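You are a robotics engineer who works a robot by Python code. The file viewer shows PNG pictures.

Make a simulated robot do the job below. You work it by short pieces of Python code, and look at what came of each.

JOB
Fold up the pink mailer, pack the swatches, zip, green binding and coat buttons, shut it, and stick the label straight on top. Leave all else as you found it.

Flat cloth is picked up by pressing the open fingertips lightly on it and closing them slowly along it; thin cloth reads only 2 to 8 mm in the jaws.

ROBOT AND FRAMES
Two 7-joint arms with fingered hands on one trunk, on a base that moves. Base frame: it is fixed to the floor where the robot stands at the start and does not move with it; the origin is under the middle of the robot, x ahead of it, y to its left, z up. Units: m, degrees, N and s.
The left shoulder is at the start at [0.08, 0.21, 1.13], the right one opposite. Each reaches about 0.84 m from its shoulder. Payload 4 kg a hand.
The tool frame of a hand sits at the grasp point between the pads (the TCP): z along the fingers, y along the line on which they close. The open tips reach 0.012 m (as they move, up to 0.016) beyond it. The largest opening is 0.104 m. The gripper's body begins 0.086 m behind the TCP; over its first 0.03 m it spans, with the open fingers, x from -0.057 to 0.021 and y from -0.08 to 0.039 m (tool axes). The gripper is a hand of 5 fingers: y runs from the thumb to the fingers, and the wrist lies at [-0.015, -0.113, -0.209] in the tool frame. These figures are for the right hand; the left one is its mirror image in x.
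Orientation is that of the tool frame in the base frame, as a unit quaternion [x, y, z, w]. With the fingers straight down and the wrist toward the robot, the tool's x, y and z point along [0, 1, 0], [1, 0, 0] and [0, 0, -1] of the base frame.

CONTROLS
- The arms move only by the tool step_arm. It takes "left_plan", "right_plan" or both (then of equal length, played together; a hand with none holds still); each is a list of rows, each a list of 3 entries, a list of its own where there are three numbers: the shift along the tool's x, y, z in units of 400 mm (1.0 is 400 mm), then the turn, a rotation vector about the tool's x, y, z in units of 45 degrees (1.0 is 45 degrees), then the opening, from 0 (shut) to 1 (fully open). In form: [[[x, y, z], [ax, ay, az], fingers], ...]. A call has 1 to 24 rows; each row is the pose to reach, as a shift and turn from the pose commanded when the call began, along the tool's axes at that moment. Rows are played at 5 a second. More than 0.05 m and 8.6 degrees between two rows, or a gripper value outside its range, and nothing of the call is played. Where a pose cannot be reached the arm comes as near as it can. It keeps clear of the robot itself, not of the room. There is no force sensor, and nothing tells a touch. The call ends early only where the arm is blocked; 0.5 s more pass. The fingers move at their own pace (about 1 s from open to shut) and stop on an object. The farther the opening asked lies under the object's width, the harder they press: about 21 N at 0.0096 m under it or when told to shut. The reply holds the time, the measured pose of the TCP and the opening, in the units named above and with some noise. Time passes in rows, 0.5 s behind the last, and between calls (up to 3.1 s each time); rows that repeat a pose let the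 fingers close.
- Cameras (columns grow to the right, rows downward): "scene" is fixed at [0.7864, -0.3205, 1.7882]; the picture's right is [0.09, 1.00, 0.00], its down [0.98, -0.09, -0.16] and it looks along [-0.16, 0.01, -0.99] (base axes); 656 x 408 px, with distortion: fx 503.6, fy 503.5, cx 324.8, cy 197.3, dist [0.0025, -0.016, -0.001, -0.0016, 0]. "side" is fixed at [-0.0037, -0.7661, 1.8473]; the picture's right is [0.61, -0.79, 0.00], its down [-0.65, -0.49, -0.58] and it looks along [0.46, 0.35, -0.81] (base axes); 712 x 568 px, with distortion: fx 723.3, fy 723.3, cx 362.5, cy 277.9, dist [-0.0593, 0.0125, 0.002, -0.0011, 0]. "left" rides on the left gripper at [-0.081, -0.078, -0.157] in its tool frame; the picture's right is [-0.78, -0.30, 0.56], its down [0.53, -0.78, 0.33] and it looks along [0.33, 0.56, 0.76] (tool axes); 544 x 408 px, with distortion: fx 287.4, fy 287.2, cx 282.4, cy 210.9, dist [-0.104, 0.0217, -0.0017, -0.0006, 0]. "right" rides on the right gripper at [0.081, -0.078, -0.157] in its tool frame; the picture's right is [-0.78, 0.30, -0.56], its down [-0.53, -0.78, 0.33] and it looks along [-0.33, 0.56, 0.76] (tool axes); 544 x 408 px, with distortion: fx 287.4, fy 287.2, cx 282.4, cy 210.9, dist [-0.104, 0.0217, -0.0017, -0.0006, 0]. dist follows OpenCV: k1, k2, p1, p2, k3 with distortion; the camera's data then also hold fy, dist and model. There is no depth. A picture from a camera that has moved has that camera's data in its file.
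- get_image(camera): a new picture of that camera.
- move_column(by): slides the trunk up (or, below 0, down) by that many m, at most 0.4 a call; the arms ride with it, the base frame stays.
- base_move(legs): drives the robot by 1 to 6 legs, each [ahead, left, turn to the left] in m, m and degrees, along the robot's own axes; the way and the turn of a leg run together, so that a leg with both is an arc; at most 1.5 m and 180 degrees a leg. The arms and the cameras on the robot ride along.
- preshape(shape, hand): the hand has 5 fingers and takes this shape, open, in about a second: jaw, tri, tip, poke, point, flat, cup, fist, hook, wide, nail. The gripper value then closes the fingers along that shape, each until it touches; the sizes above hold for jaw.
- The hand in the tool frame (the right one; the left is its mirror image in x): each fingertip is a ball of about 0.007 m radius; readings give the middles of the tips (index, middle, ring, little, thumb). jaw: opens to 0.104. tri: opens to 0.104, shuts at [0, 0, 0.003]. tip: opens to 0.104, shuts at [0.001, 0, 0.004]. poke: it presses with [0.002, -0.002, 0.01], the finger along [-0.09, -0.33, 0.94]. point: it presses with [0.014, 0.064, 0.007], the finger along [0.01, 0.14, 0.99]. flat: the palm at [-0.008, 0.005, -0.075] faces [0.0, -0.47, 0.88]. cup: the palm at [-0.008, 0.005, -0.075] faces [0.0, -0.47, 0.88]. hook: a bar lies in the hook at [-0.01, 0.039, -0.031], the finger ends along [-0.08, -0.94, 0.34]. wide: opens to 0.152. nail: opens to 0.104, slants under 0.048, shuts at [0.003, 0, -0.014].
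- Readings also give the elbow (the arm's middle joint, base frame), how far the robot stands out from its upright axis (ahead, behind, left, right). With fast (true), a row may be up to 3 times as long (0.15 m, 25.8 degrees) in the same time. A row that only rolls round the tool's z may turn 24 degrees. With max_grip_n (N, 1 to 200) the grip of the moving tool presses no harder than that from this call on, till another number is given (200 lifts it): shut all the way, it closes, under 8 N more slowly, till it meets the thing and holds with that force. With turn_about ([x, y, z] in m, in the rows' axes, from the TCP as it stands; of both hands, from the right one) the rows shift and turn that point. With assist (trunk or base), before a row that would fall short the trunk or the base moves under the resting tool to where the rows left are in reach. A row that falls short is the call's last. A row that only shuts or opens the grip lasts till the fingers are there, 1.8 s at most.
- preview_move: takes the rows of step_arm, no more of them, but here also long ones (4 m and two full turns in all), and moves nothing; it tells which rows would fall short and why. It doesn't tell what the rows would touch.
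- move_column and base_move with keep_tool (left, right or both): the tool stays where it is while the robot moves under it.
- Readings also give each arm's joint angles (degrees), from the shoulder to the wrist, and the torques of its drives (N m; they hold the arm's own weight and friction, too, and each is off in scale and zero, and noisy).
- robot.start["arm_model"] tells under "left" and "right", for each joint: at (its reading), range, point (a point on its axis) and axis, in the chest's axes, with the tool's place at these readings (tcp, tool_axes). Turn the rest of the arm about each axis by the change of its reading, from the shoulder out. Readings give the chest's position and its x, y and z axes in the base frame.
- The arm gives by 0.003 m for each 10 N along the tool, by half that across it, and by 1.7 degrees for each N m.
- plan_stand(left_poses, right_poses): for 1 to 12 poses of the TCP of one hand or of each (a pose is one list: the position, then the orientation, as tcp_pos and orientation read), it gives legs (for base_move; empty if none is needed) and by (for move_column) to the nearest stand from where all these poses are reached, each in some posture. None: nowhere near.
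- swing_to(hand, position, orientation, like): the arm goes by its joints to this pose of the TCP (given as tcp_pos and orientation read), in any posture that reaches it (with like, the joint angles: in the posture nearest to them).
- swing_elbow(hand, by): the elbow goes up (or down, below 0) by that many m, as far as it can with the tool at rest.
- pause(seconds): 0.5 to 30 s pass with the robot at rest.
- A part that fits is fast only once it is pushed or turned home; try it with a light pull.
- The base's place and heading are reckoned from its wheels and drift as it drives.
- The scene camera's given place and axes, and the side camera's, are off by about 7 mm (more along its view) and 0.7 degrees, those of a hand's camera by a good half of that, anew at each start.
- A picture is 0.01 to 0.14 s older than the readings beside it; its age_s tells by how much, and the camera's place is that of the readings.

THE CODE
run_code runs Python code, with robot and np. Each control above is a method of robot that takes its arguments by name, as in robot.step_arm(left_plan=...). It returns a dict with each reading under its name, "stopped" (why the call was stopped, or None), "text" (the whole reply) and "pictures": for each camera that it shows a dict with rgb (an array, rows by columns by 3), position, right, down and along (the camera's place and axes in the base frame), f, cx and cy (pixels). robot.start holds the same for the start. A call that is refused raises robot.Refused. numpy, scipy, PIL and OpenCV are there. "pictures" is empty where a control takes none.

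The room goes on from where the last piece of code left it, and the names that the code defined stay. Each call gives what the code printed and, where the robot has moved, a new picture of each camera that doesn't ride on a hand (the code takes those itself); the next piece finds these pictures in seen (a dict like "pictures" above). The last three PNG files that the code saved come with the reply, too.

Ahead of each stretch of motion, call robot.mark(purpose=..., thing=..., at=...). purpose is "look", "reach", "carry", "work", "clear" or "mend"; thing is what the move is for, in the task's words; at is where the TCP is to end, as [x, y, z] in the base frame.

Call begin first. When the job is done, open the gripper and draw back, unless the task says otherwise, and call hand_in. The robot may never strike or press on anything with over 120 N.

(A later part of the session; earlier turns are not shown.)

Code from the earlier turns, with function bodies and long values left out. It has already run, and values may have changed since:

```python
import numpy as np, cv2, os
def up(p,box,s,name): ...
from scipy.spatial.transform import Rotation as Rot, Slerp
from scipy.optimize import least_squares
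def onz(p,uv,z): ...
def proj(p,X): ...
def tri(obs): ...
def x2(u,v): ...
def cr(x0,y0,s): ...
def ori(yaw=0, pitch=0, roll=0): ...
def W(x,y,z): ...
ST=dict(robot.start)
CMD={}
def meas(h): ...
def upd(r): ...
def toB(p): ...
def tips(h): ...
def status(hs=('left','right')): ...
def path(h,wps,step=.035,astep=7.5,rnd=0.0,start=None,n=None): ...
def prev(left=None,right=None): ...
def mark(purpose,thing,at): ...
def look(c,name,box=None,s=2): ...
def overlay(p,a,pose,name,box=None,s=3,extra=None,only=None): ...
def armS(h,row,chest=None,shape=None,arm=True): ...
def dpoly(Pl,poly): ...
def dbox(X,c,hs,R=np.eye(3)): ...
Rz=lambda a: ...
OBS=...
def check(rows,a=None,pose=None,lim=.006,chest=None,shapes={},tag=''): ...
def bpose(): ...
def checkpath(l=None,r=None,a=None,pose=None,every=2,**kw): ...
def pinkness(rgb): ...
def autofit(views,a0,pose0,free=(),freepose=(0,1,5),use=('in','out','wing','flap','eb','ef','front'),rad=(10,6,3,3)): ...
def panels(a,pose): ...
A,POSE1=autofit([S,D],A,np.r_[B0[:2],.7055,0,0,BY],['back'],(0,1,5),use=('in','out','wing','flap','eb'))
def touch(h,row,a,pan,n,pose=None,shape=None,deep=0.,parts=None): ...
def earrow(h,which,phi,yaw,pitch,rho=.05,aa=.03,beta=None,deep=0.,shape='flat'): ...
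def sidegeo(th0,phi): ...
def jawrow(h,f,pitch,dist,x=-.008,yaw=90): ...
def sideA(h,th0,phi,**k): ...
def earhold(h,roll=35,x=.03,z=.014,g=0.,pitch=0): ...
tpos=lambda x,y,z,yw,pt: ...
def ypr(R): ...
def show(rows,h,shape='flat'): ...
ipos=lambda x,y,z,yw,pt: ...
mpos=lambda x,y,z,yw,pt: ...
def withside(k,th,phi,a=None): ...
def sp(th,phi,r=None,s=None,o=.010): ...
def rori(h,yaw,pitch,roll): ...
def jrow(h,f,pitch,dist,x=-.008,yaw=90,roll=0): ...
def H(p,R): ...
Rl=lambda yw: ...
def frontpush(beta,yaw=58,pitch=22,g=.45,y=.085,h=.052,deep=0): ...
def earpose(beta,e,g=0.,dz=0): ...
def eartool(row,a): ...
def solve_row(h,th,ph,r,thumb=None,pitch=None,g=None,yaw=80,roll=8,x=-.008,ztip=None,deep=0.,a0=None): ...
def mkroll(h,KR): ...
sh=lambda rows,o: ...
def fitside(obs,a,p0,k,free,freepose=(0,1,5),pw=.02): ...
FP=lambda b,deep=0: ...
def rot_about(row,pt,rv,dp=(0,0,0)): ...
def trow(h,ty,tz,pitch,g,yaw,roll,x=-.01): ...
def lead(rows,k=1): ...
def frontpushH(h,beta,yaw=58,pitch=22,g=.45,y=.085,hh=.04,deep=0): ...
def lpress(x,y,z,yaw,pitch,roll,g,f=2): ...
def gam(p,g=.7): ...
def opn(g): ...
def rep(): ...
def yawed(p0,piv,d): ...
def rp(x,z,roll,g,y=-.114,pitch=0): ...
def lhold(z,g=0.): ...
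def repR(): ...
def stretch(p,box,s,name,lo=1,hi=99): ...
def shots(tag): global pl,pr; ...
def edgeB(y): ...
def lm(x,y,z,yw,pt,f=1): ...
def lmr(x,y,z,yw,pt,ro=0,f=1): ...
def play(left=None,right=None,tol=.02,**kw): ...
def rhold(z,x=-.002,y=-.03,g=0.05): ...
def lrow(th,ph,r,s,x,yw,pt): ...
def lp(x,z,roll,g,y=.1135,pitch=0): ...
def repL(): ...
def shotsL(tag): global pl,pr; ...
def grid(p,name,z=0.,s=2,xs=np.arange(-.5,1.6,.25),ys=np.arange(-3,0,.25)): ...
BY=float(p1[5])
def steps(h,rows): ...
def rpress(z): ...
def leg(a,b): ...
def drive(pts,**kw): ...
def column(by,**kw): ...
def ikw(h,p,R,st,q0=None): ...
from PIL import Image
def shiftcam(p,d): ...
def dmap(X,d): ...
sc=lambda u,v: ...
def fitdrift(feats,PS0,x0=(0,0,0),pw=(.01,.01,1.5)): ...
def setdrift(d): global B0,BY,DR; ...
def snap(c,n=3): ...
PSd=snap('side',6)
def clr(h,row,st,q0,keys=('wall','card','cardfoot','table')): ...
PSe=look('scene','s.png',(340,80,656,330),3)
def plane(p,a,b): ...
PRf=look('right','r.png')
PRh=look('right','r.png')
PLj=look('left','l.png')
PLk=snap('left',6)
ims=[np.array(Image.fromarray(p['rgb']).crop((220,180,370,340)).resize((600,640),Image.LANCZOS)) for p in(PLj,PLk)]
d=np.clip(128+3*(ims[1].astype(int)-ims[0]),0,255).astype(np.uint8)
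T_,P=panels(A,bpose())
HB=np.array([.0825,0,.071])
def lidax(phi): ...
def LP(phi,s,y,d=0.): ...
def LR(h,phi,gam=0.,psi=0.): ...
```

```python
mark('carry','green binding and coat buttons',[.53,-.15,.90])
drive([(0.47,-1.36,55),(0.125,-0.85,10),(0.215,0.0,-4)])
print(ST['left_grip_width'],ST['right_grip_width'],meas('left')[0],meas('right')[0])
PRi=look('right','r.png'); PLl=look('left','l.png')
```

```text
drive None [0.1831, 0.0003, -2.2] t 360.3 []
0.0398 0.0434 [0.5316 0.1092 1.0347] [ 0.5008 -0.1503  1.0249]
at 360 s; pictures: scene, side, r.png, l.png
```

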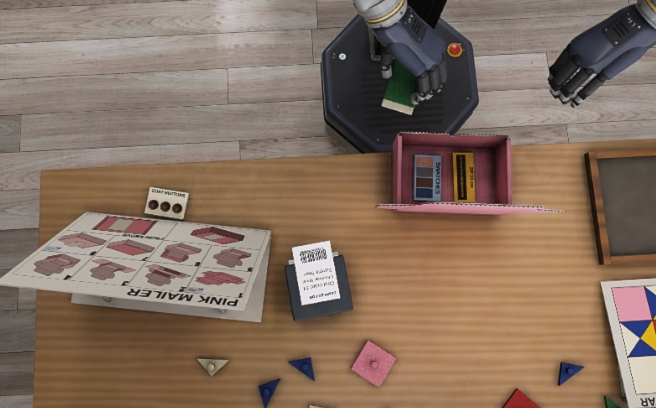

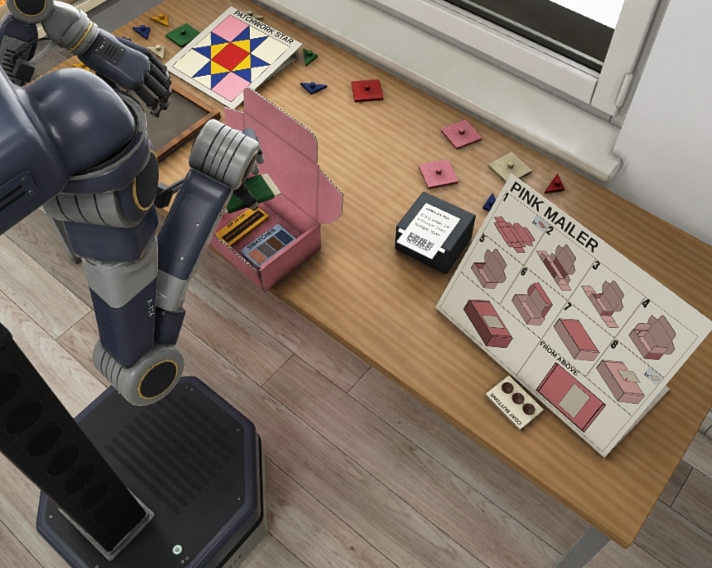

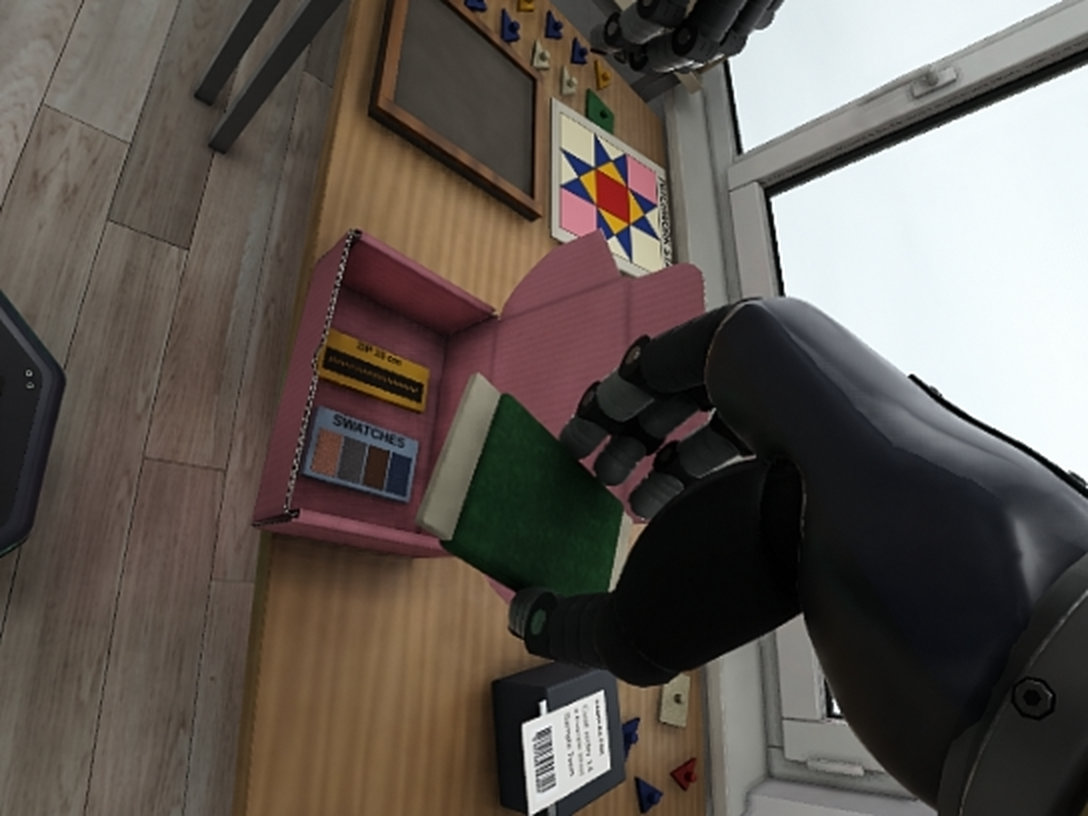

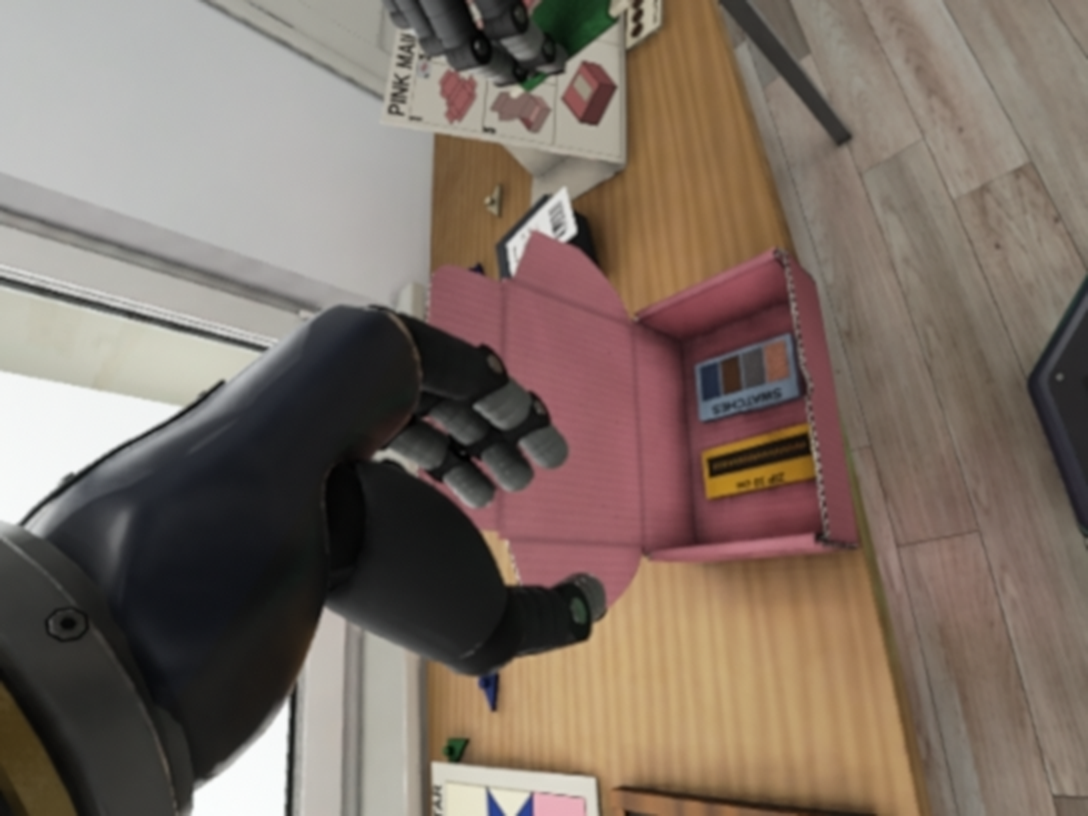

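```python
PSc=snap('scene',5); PS0=PSc['true']
feats=[[(PRi,x2(352,231)),('S',sc(583,244))],
 [(PRi,x2(289,517)),('S',sc(150,232))],
 [(PRi,x2(543,212)),('S',sc(963,756))],
 [(PRi,x2(374,106)),('S',sc(905,308))],
 [(PRi,x2(600,229)),('S',sc(803,544))]]
# compare with the points found before (true frame)
old=[[.5431,.0948,.7721],[.5137,-.1317,.7721],[.8244,.2717,.7222],[.5829,.2882,.7117],[.72,.1256,.8872]]
for o,X in zip(feats,old):
    z=X[2]+.003; a=onz(PRi,o[0][1],z); b=onz(PS0,o[1][1],z); print(a.round(4),b.round(4),((a-b)*1000).round(1))
for uv,b in [((528,812),(0.7203,-0.3819,.778)),((522,722),(0.712,-0.3057,.778)),((603,689),(0.8277,-0.2942,.778)),((611,768),(0.835,-0.3709,.778))]:
    print(((onz(PRi,x2(*uv),.778)-b)*1000).round(1))
up(PSc,(120,170,220,240),10,'a.png'); PSf=snap('side',6); up(PSf,(470,360,560,440),10,'b.png')
d=np.clip(128+2*(PSc['rgb'].astype(int)-PSe['rgb']),0,255).astype(np.uint8); Image.fromarray(d).resize((1312,816)).save('c.png')
```

```text
[0.5474 0.0986 0.7751] [0.5302 0.0827 0.7751] [17.2 15.9  0. ]
[ 0.5172 -0.1273  0.7751] [ 0.5039 -0.1403  0.7751] [13.3 13.  -0. ]
[0.8305 0.2816 0.7252] [0.8094 0.261  0.7252] [21.2 20.6 -0. ]
[0.5891 0.2947 0.7147] [0.5664 0.2775 0.7147] [22.7 17.3 -0. ]
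[0.7219 0.1281 0.8902] [0.7062 0.1151 0.8902] [15.7 13.   0. ]
[ 7.2 16.3  0. ]
[11.3 14.1  0. ]
[ 9.9 10.4  0. ]
[ 9.7 10.1  0. ]
at 360 s; pictures: a.png, b.png, c.png
```

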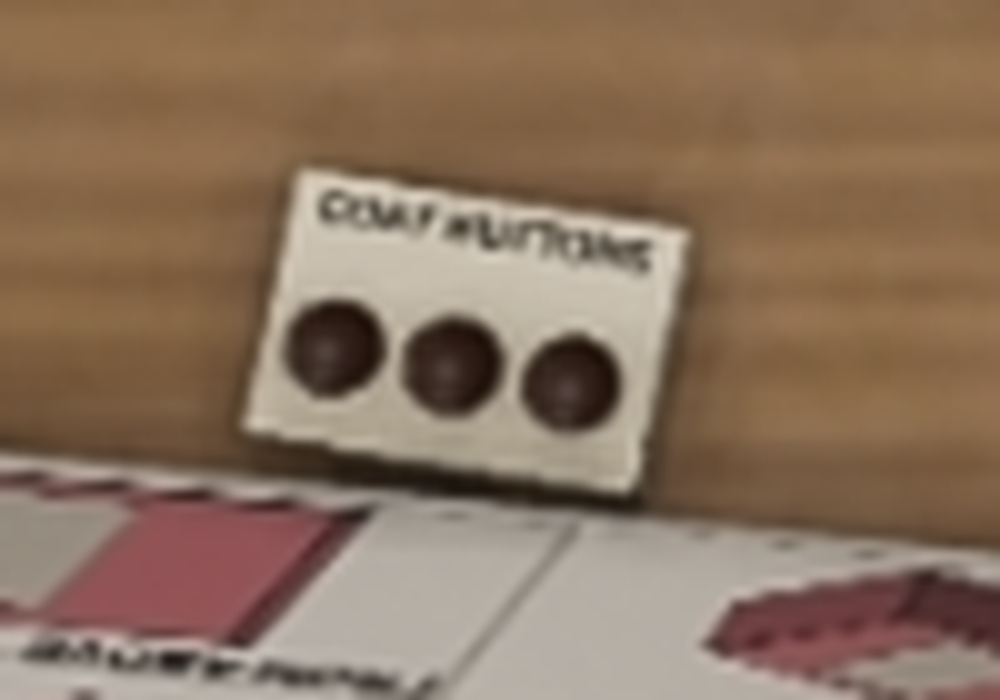

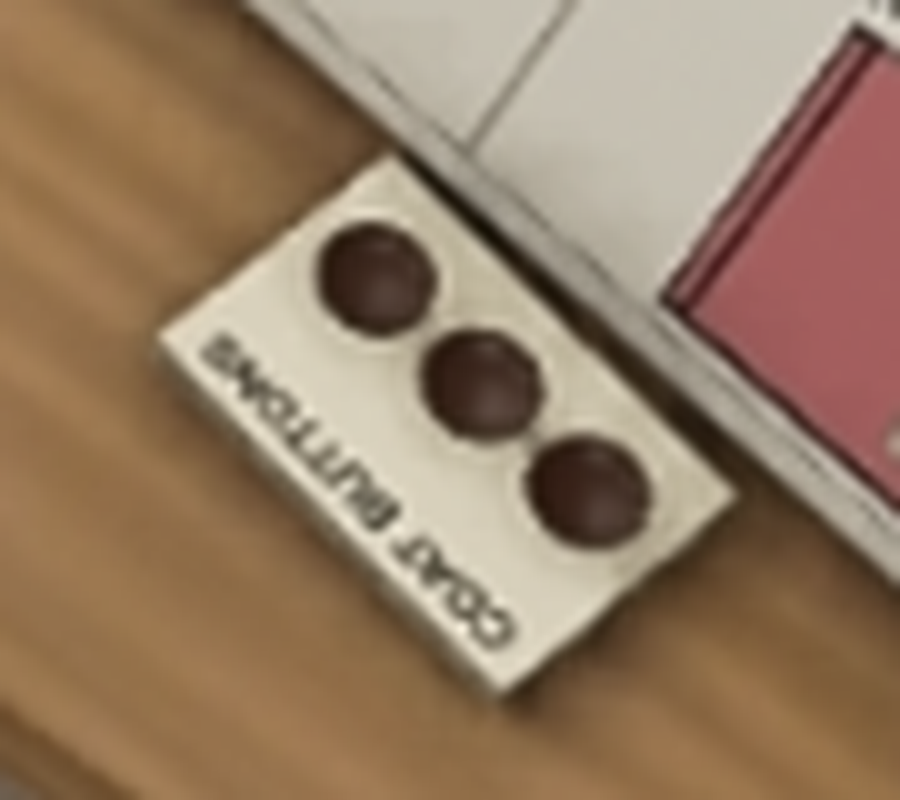

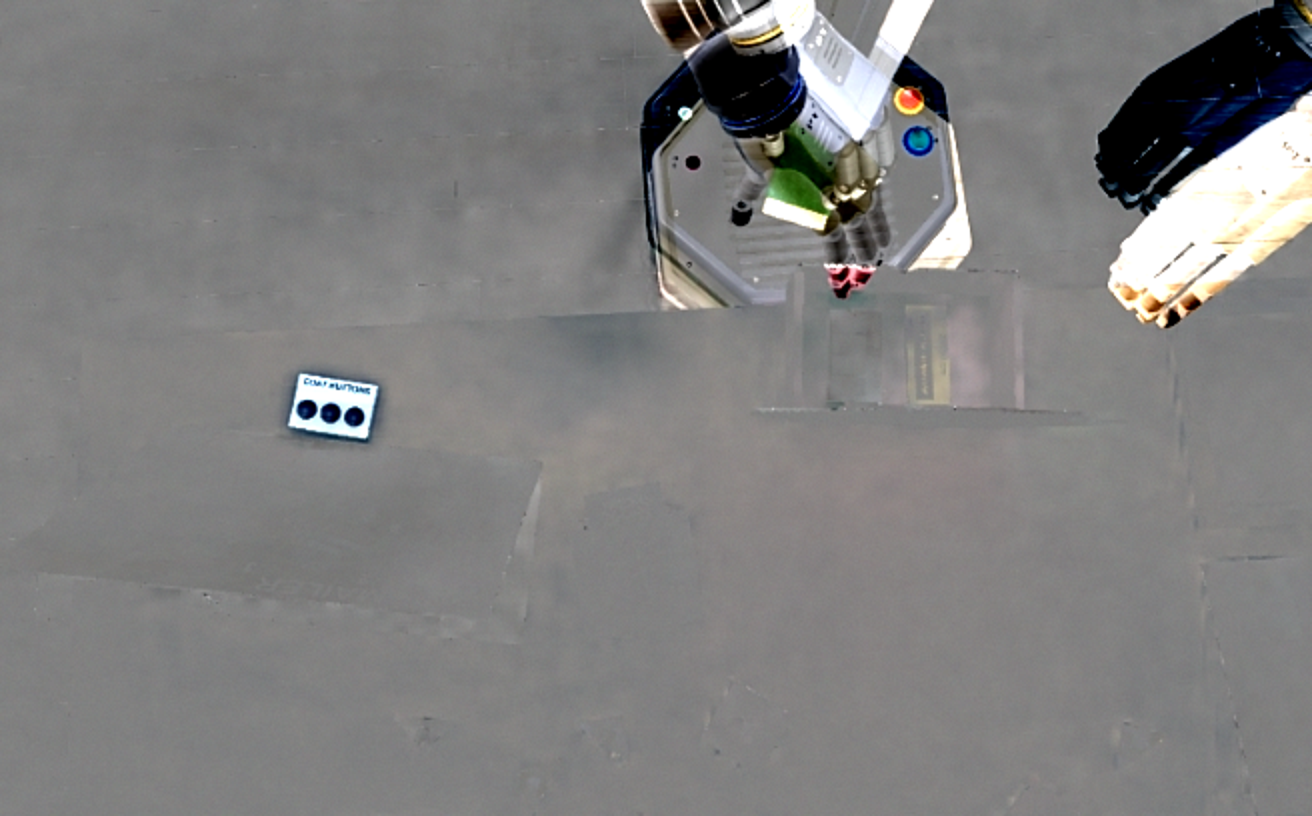

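```python
setdrift([.0155,.0135,-1.0]); OBS.pop('sill',None)
mark('carry','green binding',[.50,-.15,.90])
column(-.125)
PRj=look('right','r.png'); PSc=snap('scene',4)
overlay(PRj,A,bpose(),'r.png',s=2)
overlay(PSc,A,bpose(),'a.png',box=(360,30,656,270),s=4,extra=np.r_[tips('left'),tips('right')]); status()
```

```text
column None [0.1847, -0.0, 1.1798]
t 362.4 stopped None chest [0.1847, -0.0, 1.1798]
left tcp [0.5334 0.1093 0.91  ] B [-0.093   0.1232  0.2052] err mm [0. 0. 0.] ang [0. 0. 0.] w 0.0398
   q [20.8, 5.8, -18.4, 133.0, 35.8, -109.5, -57.9] tau [0.22, 3.75, 0.36, 4.35, 0.5, 0.68, 0.02] elbow [0.2817, 0.2157, 0.8803]
right tcp [ 0.5018 -0.1494  0.9015] B [-0.0881 -0.1374  0.1967] err mm [0. 0. 0.] ang [0. 0. 0.] w 0.043
   q [-30.8, -8.5, 35.2, 139.7, 34.9, -98.8, -56.3] tau [-0.23, 1.67, 0.05, 4.39, 0.42, 0.72, 0.04] elbow [0.1986, -0.2328, 0.8906]
at 362 s; pictures: scene, side, r.png, a.png
```

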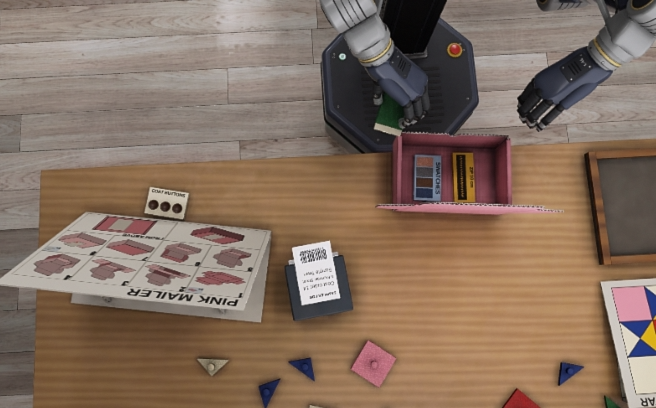

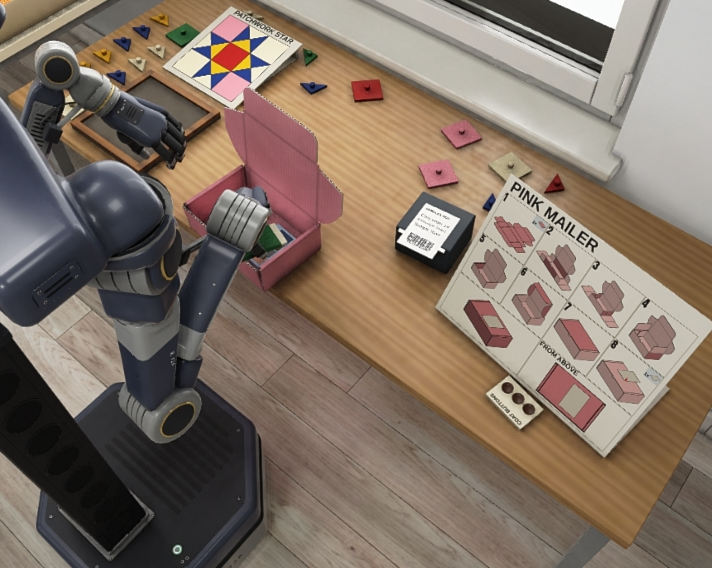

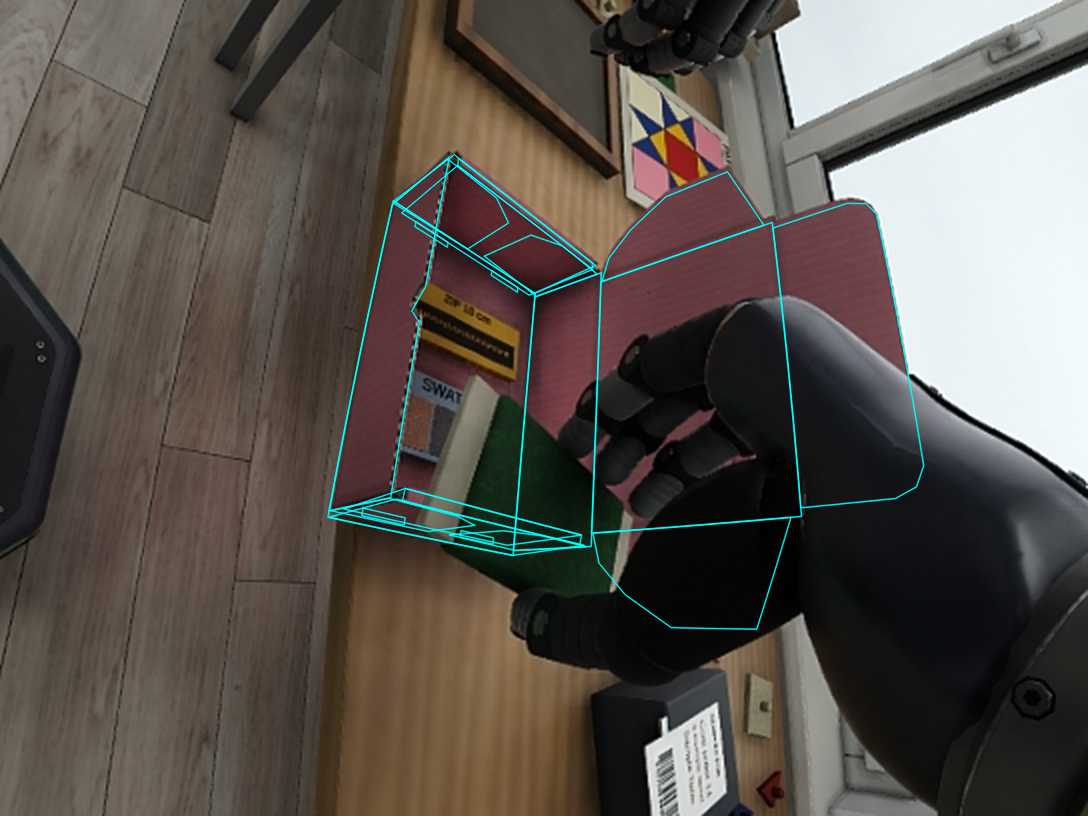

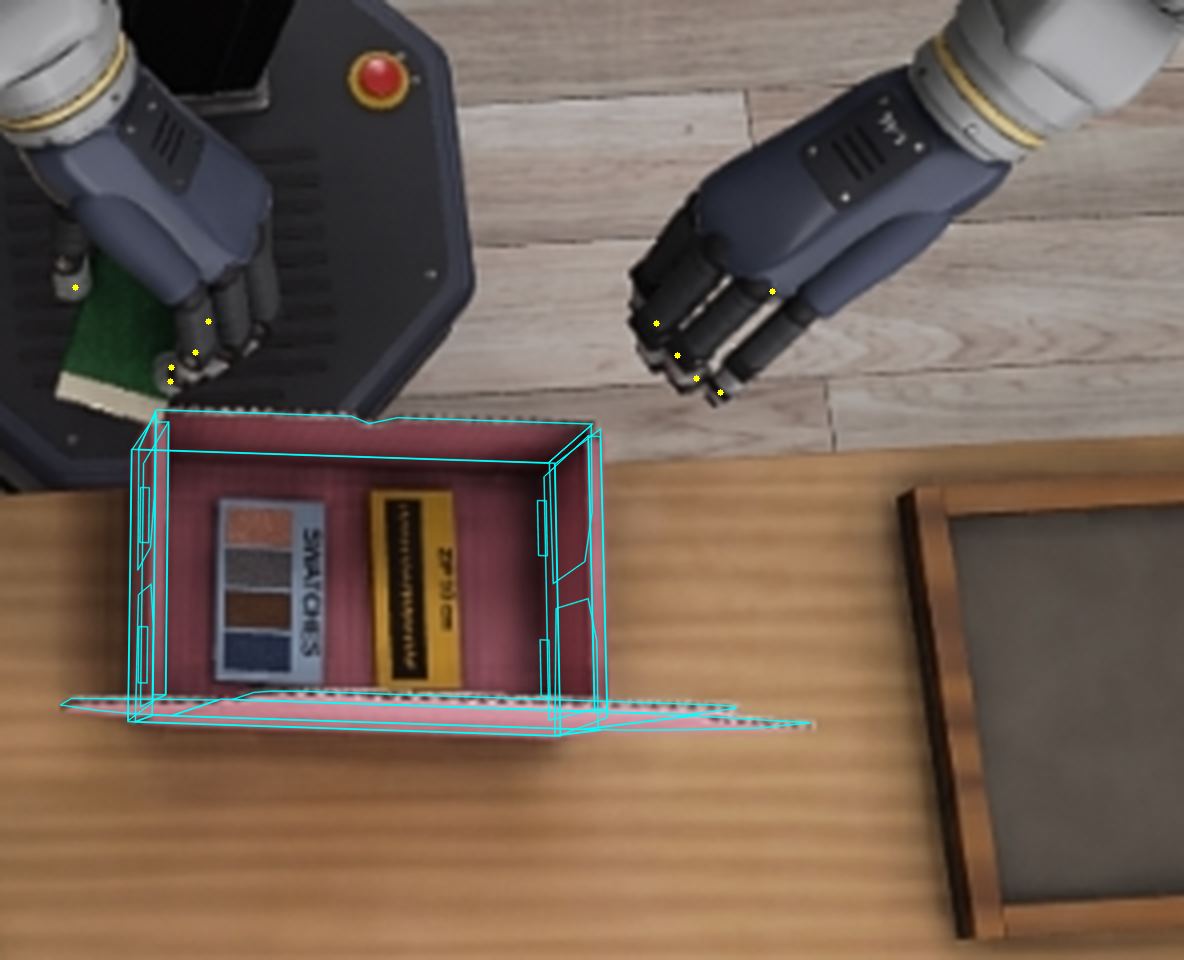

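```python
ims=[np.array(Image.fromarray(p['rgb']).crop((195,175,335,315)).resize((840,840),Image.LANCZOS)) for p in(PRf,PRj)]
Image.fromarray((255*(np.hstack(ims)/255)**.7).astype(np.uint8)).save('b.png')
```

```text
at 362 s; pictures: b.png
```

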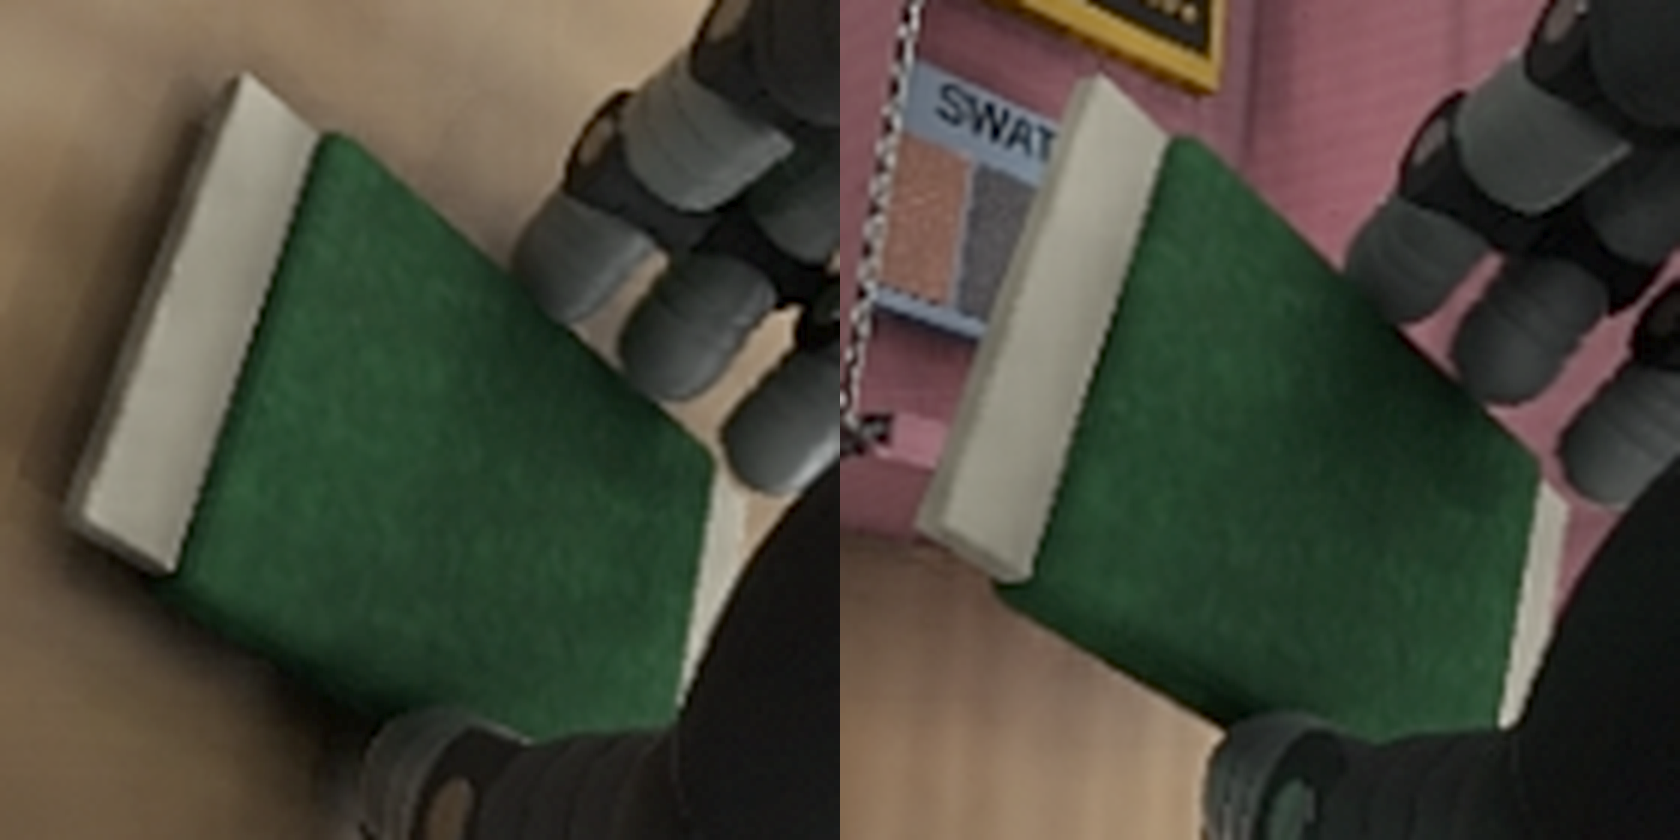

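```python
c6=cr(195,175,6); pf,Rf=PRf['tool']; pj,Rj=PRj['tool']
f_=[((245,72),.708),((88,510),.708),((165,570),.708),((745,500),.708),((712,465),.711)]; j_=[(260,73),(97,517),(181,578),(727,508),(698,468)]
Xt=np.array([(onz(PRf,c6(*uv),z)-pf)@Rf for uv,z in f_])
def f(x):
    X=Rot.from_rotvec(x[:3],degrees=True).apply(Xt)+x[3:]/1000; return np.r_[(proj(PRj,pj+X@Rj.T)-[c6(*u) for u in j_]).ravel(),.15*x[:3],.5*x[3:]]
s=least_squares(f,np.zeros(6)); print(s.x.round(1),s.fun[:10].round(1))
Ri=Rf.T@Rz(69.3); pi_=(np.array([1.0866,-.5791,.702])-pf)@Rf   # item frame (bottom centre) in the tool
Ri=Rot.from_rotvec(s.x[:3],degrees=True).as_matrix()@Ri; pi_=Rot.from_rotvec(s.x[:3],degrees=True).apply(pi_)+s.x[3:]/1000
Rb=Rz(BY)@Ri.T; print(ypr(Rb),pi_)
pb=lambda x,y,z:W(x,y,z)-Rb@pi_
rr=path('right',[(pb(-.02,-.045,.125),Rb,None),(pb(.004,-.041,.095),Rb,None),(pb(.004,-.041,.035),Rb,None)],rnd=.8,step=.028)
rr+=[[pb(.004,-.041,z),Rb,.32] for z in(.022,.014)]
print(len(rr),steps('right',rr),toB(rr[-1][0])); checkpath(r=rr,a=A,pose=bpose(),lim=.012,every=1)
check({'right':[rr[-1][0],Rb,.6]},A,bpose(),lim=.012)
T_,P=panels(A,bpose()); zc=np.array([pi_+Ri@[x,y,0] for x in np.linspace(-.05,.05,6) for y in(-.027,.027)])
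print([round(1000*min(dpoly((r[0]+zc@r[1].T-T_[k][:3,3])@T_[k][:3,:3],P[k]).min() for k in P if not k.startswith(('slot','base')))) for r in rr])
```

```text
[ 0.2  2.9  0.1 -0.7 -0.2 -0.5] [-0.2  0.   0.9 -0.  -0.9 -0.1  0.  -0.5  0.1  0.5]
[ 83.   2. -21.] [ 0.0042 -0.0017  0.0124]
11 (np.float64(0.025), np.float64(2.7)) [ 0.0036 -0.0398  0.0272]
0 hands middle-middle 141
1 hands middle-middle 125
2 hands middle-middle 110
3 hands middle-middle 98
4 hands middle-index 92
5 hands middle-index 96
6 hands middle-palm 106
7 hands middle-palm 119
8 hands indexTip-palm 133
9 hands indexTip-palm 141
10 hands indexTip-palm 145
 r/ribR:thumb+9 | r/inR:thumb+8
[96, 88, 75, 65, 55, 42, 31, 27, 25, 24, 23]
at 362 s; pictures: none, as the robot has not moved
```

```python
mark('carry','green binding',rr[-1][0])
play(right=rr)
status(('right',)); print(toB(tips('right'))); PRk=look('right','r.png')
```

```text
t 365.1 stopped None chest [0.1851, 0.0001, 1.1798]
right tcp [ 0.6046 -0.0673  0.73  ] B [ 0.0022 -0.0417  0.0252] err mm [-1.7 -1.7 -2. ] ang [ 0.   0.4 -0.2] w 0.043
   q [-37.9, -3.0, 24.7, 97.7, 31.4, -62.3, -77.1] tau [0.31, 3.89, 0.33, 6.19, 0.63, 0.52, 0.04] elbow [0.221, -0.2249, 0.8799]
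[[-0.0001 -0.0107  0.02  ]
 [ 0.0174 -0.0138  0.0268]
 [ 0.0294 -0.0231  0.0352]
 [ 0.0397 -0.0231  0.0518]
 [-0.0002 -0.074   0.0205]]
at 365 s; pictures: scene, side, r.png
```

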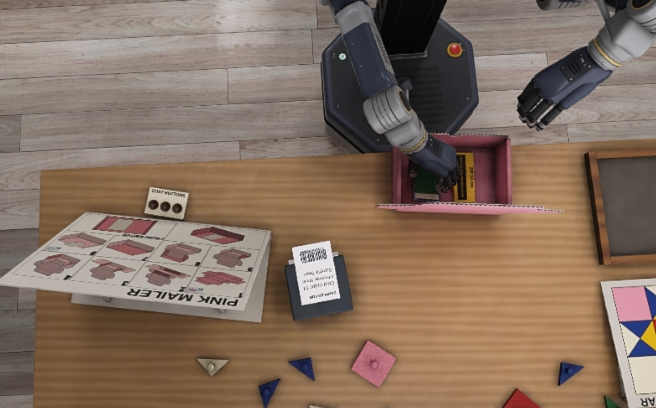

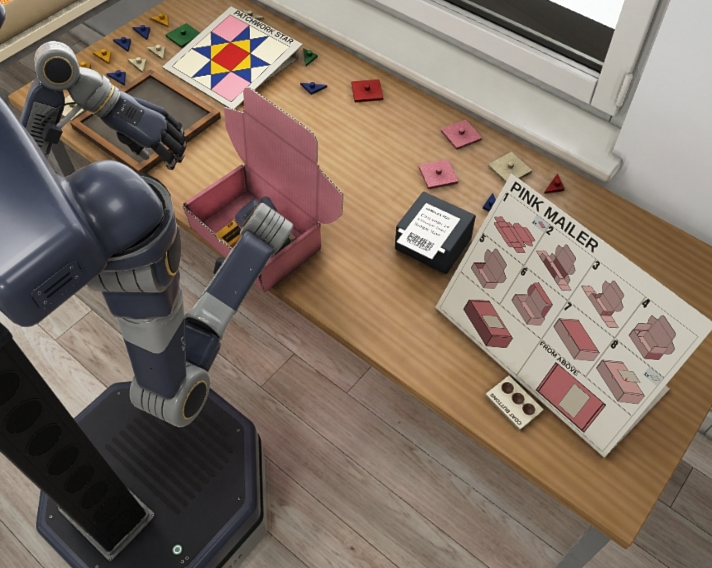

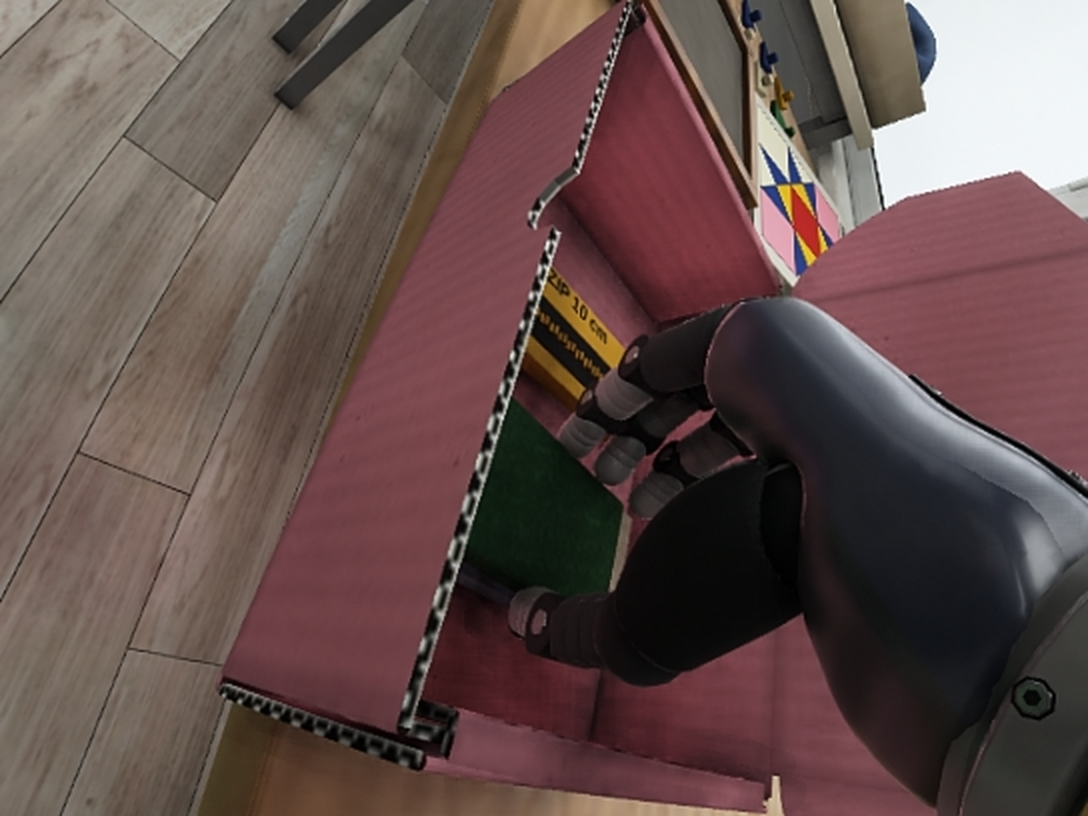

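```python
pl_,Rl_=PLj['tool']; c10=cr(255,0,10)
X,r=tri([(PRh,c10(175,120)),(PLj,(313.75,200))]); print((X-pl_)@Rl_,r)
n=Rl_[:,2]; d=(proj(PRh,X+n*.001)-proj(PRh,X))[0]; o=np.array(c10(135,165))-c10(175,120); print(d,o,o@d/(d@d))
c9=cr(640,210,9); 
X2=pl_+Rl_@np.array([.043,-.029,.005]); S_=shiftcam(PSd['true'],[.011,.009,-.3]); d=(proj(S_,X2+n*.001)-proj(S_,X2))[0]; o=np.array(c9(122,700))-c9(140,680); print(d,o,o@d/(d@d))
X2=pl_+Rl_@np.array([.043,.029,.005]); d=(proj(S_,X2+n*.001)-proj(S_,X2))[0]; o=np.array(c9(178,435))-c9(208,415); print(d,o,o@d/(d@d))
c_=cr(120,170,10); Q=np.array([onz(PSc,c_(*uv),.709) for uv in[(300,168),(692,232),(635,497),(243,428)]]); print(Q,Q.mean(0),np.linalg.norm(Q-np.roll(Q,1,0),axis=1))
d=Q[1]+Q[2]-Q[0]-Q[3]; print(np.degrees(np.arctan2(d[1],d[0])))
print(OBS['card'])
```

```text
[-0.041   0.0292  0.0027] [array([2.3, 0.4]), array([ 3.1, -0.1])]
[-0.6108  0.745 ] [-4.   4.5] 6.24432175539047
[-0.405   0.3451] [-2.      2.2222] 5.569550040852297
[-0.3976  0.3582] [-3.3333  2.2222] 7.4076174358322975
[[ 0.5608 -0.6684  0.709 ]
 [ 0.5838 -0.5848  0.709 ]
 [ 0.6402 -0.6007  0.709 ]
 [ 0.6164 -0.6835  0.709 ]] [ 0.6003 -0.6344  0.709 ] [0.0576 0.0867 0.0586 0.0862]
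74.28063568938337
(array([ 0.7156, -0.6247,  0.8355]), array([0.153, 0.203, 0.004]), array([[ 0.4933,  0.2047, -0.8454],
       [-0.099 ,  0.9788,  0.1793],
       [ 0.8642, -0.0047,  0.5032]]))
at 365 s; pictures: none, as the robot has not moved
```

```python
CB=np.array([.6003,-.6344,.7115]); st=np.r_[ST['chest position'],ST['robot x, y, heading'][2]]
for yaw,pt,rl in[(-105.7,0,0),(-105.7,0,-6),(74.3,0,-15),(-15.7,0,0)]:
    R=ori(yaw,pt,rl); print(yaw,rl,ikw('right',CB,R,st,[10,30,0,60,-30,-70,60]),ikw('right',CB,R,st,[40,30,0,60,-30,-70,100])[:3]); 
    S,N,_=armS('right',[CB,R,1.],arm=False); d=dbox(S[:,:3],*OBS['card'])-S[:,3]; print('   card',[(N[i],round(d[i]*1000)) for i in np.argsort(d)[:4]])
```

```text
-105.7 0 (array([ 35.,  39.,   7.,  44., -40., -69.,  72.]), np.float64(0.0), np.float64(0.0), array([ 0.39, -0.32,  0.94])) (array([ 41.,  39.,  -6.,  44., -32., -71.,  75.]), np.float64(0.0), np.float64(0.0))
   card [('cam', 13), ('thumbTip', 20), ('indexTip', 22), ('thumb', 23)]
-105.7 -6 (array([ 36.,  45.,   4.,  36., -41., -72.,  73.]), np.float64(0.0), np.float64(0.0), array([ 0.41, -0.33,  0.95])) (array([ 40.,  45.,  -7.,  36., -33., -74.,  75.]), np.float64(0.0), np.float64(0.0))
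   card [('cam', -5), ('thumbTip', 20), ('indexTip', 22), ('thumb', 22)]
74.3 -15 (array([  59.,   64.,   29.,    3.,    6.,  -81., -151.]), np.float64(16.5), np.float64(7.3), array([ 0.39, -0.44,  1.03])) (array([ 50.,  77., 142.,  38., -90., -70., 171.]), np.float64(29.5), np.float64(20.8))
   card [('ringTip', -1), ('littleTip', 2), ('ring', 8), ('little', 8)]
-15.7 0 (array([ 53.,  38.,  12.,  47.,  23., -61., -57.]), np.float64(0.0), np.float64(0.0), array([ 0.35, -0.35,  0.93])) (array([ 59.,  37.,  -2.,  47.,  30., -59., -53.]), np.float64(0.0), np.float64(0.0))
   card [('index', -12), ('middle', -11), ('ring', -11), ('littleTip', -7)]
at 365 s; pictures: none, as the robot has not moved
```

```python
p0=CMD['right'][0]+Rz(BY)@[0,.002,.001]
Rcb=ori(-105.7,0,3)
rr=path('right',[(W(-.002,-.04,.105),ori(70,2,-16),.6),(np.array([.565,-.17,.815]),ori(35,0,-6),.8),(np.array([.555,-.40,.80]),ori(-35,0,0),1.),(CB+[-.02,.02,.075],ori(-95,0,3),1.),(CB+[0,0,.055],Rcb,1.)],rnd=1.0,start=[p0,Rb,.6],astep=8.2)
ll=path('left',[(np.array([.63,.20,.89]),LR('left',95,55),.55),(LP(95,.115,.215,.002),LR('left',95,25),.55)],rnd=1.5,n=16)
print(len(rr),steps('right',rr),steps('left',ll)); checkpath(ll,rr,A,bpose(),lim=.02,every=1)
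q=ST['right_joint angles']; out=[]
for r in rr: q=ikw('right',r[0],r[1],st,q)[0]; out.append(q.astype(int).tolist())
print(out[::3]); prev(ll,rr)
```

```text
24 (np.float64(0.036), np.float64(8.2)) (np.float64(0.025), np.float64(7.1))
0 r/ribR:thumb+15 | r/inR:thumb+14 | hands index-palm 127
1 hands index-index 123
2 hands index-index 136
3 hands index-index 165
4 hands index-index 198
5 hands indexTip-index 233
6 hands indexTip-index 271
7 hands indexTip-index 312
8 hands indexTip-cam 346
9 hands indexTip-cam 369
10 hands forearm-forearm 377
11 hands forearm-forearm 378
12 hands forearm-forearm 377
13 hands forearm-forearm 378
14 hands forearm-forearm 378
15 hands forearm-forearm 372
16 hands forearm-forearm 357
17 hands forearm-forearm 338
18 hands forearm-forearm 328
19 hands forearm-forearm 333
20 hands forearm-forearm 348
21 hands forearm-forearm 370
22 hands forearm-forearm 395
23 right IK [-106.  -65.   40.   65.   -3.  -60. -171.] 57.8 42.2 | hands forearm-forearm 617
[[-38, 0, 25, 103, 28, -70, -71], [-35, -1, 28, 114, 23, -79, -52], [-30, -8, 31, 120, 20, -79, -34], [-23, -12, 35, 121, 16, -74, -19], [-17, -10, 39, 118, 8, -73, -6], [-12, 0, 44, 111, -3, -74, 5], [-3, 16, 48, 98, -21, -72, 16], [8, 33, 49, 78, -42, -67, 33]]
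left every row is in reach
left fingertips at the last pose, as now bent (base frame): [[0.757, 0.165, 0.891], [0.756, 0.172, 0.875], [0.756, 0.181, 0.862], [0.76, 0.2, 0.853], [0.703, 0.175, 0.89]]
right right hand would fall short: row 24 (row 24: joint 4 at its end (1 is at the shoulder); short by 0.015 m and 186.0 degrees; another posture of the arm reaches the last pose; with assist the robot looks for a place from which the rows are in reach)
right fingertips at the last pose, as now bent (base frame): [[0.598, -0.667, 0.762], [0.581, -0.661, 0.761], [0.567, -0.65, 0.764], [0.552, -0.647, 0.775], [0.608, -0.605, 0.762]]
at 365 s; pictures: scene, side
```

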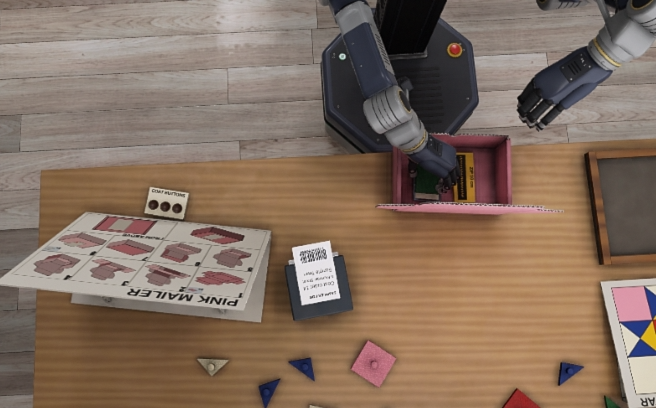

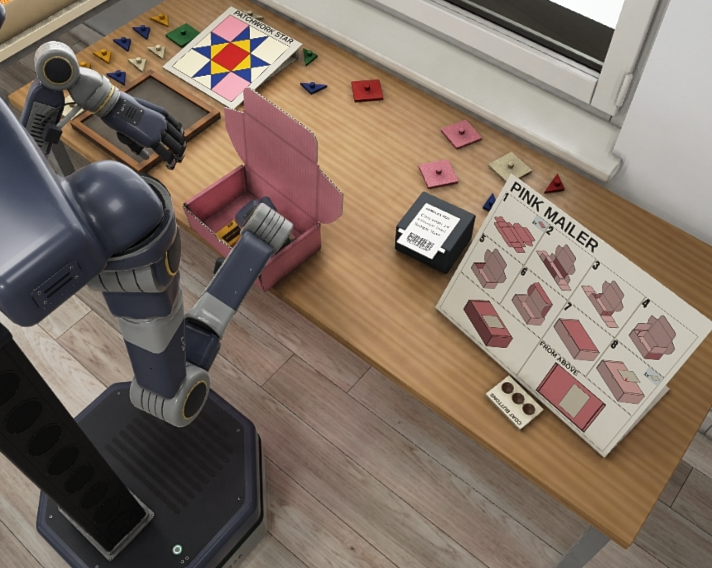

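```python
mark('clear','green binding',rr[5][0])
play(right=[[p0,Rb,.32],[p0,Rb,.6]]+rr[:6])
PRl=look('right','a.png')
mark('mend','coat buttons',rr[-1][0])
play(left=ll,right=rr[6:])
r=upd(robot.preshape(shape='tri',hand='right')); CMD['right'][2]=1.
status(); print(ST['right_fingertips'],ST['right_shape'])
PRm=look('right','r.png'); PLm=look('left','l.png')
```

```text
t 373.0 stopped None chest [0.1878, -0.0009, 1.1792]
left tcp [0.7312 0.1739 0.8897] B [0.0938 0.2149 0.1849] err mm [-0.7 -0.  -0.5] ang [0.1 0.1 0.1] w 0.056
   q [23.8, 28.3, 5.4, 71.3, 64.3, -90.4, -1.3] tau [-0.25, 11.45, 0.23, 5.87, 1.21, 0.19, -0.02] elbow [0.3879, 0.25, 0.9066]
right tcp [ 0.5989 -0.6353  0.7645] B [ 0.076  -0.6049  0.0597] err mm [-1.4 -0.9 -2. ] ang [-0.   0.1 -0.1] w 0.1027
   q [15.5, 44.5, 49.4, 57.8, -59.8, -64.5, 55.3] tau [0.19, 9.43, -4.14, 5.2, -0.35, 0.4, 0.02] elbow [0.4527, -0.2584, 0.9551]
[[0.0101, 0.0581, 0.0032], [-0.009, 0.0596, 0.0041], [-0.0245, -0.0071, -0.0527], [-0.0375, -0.0102, -0.0573], [0.0004, -0.059, 0.0025]] tri
at 373 s; pictures: scene, side, a.png, r.png, l.png
```

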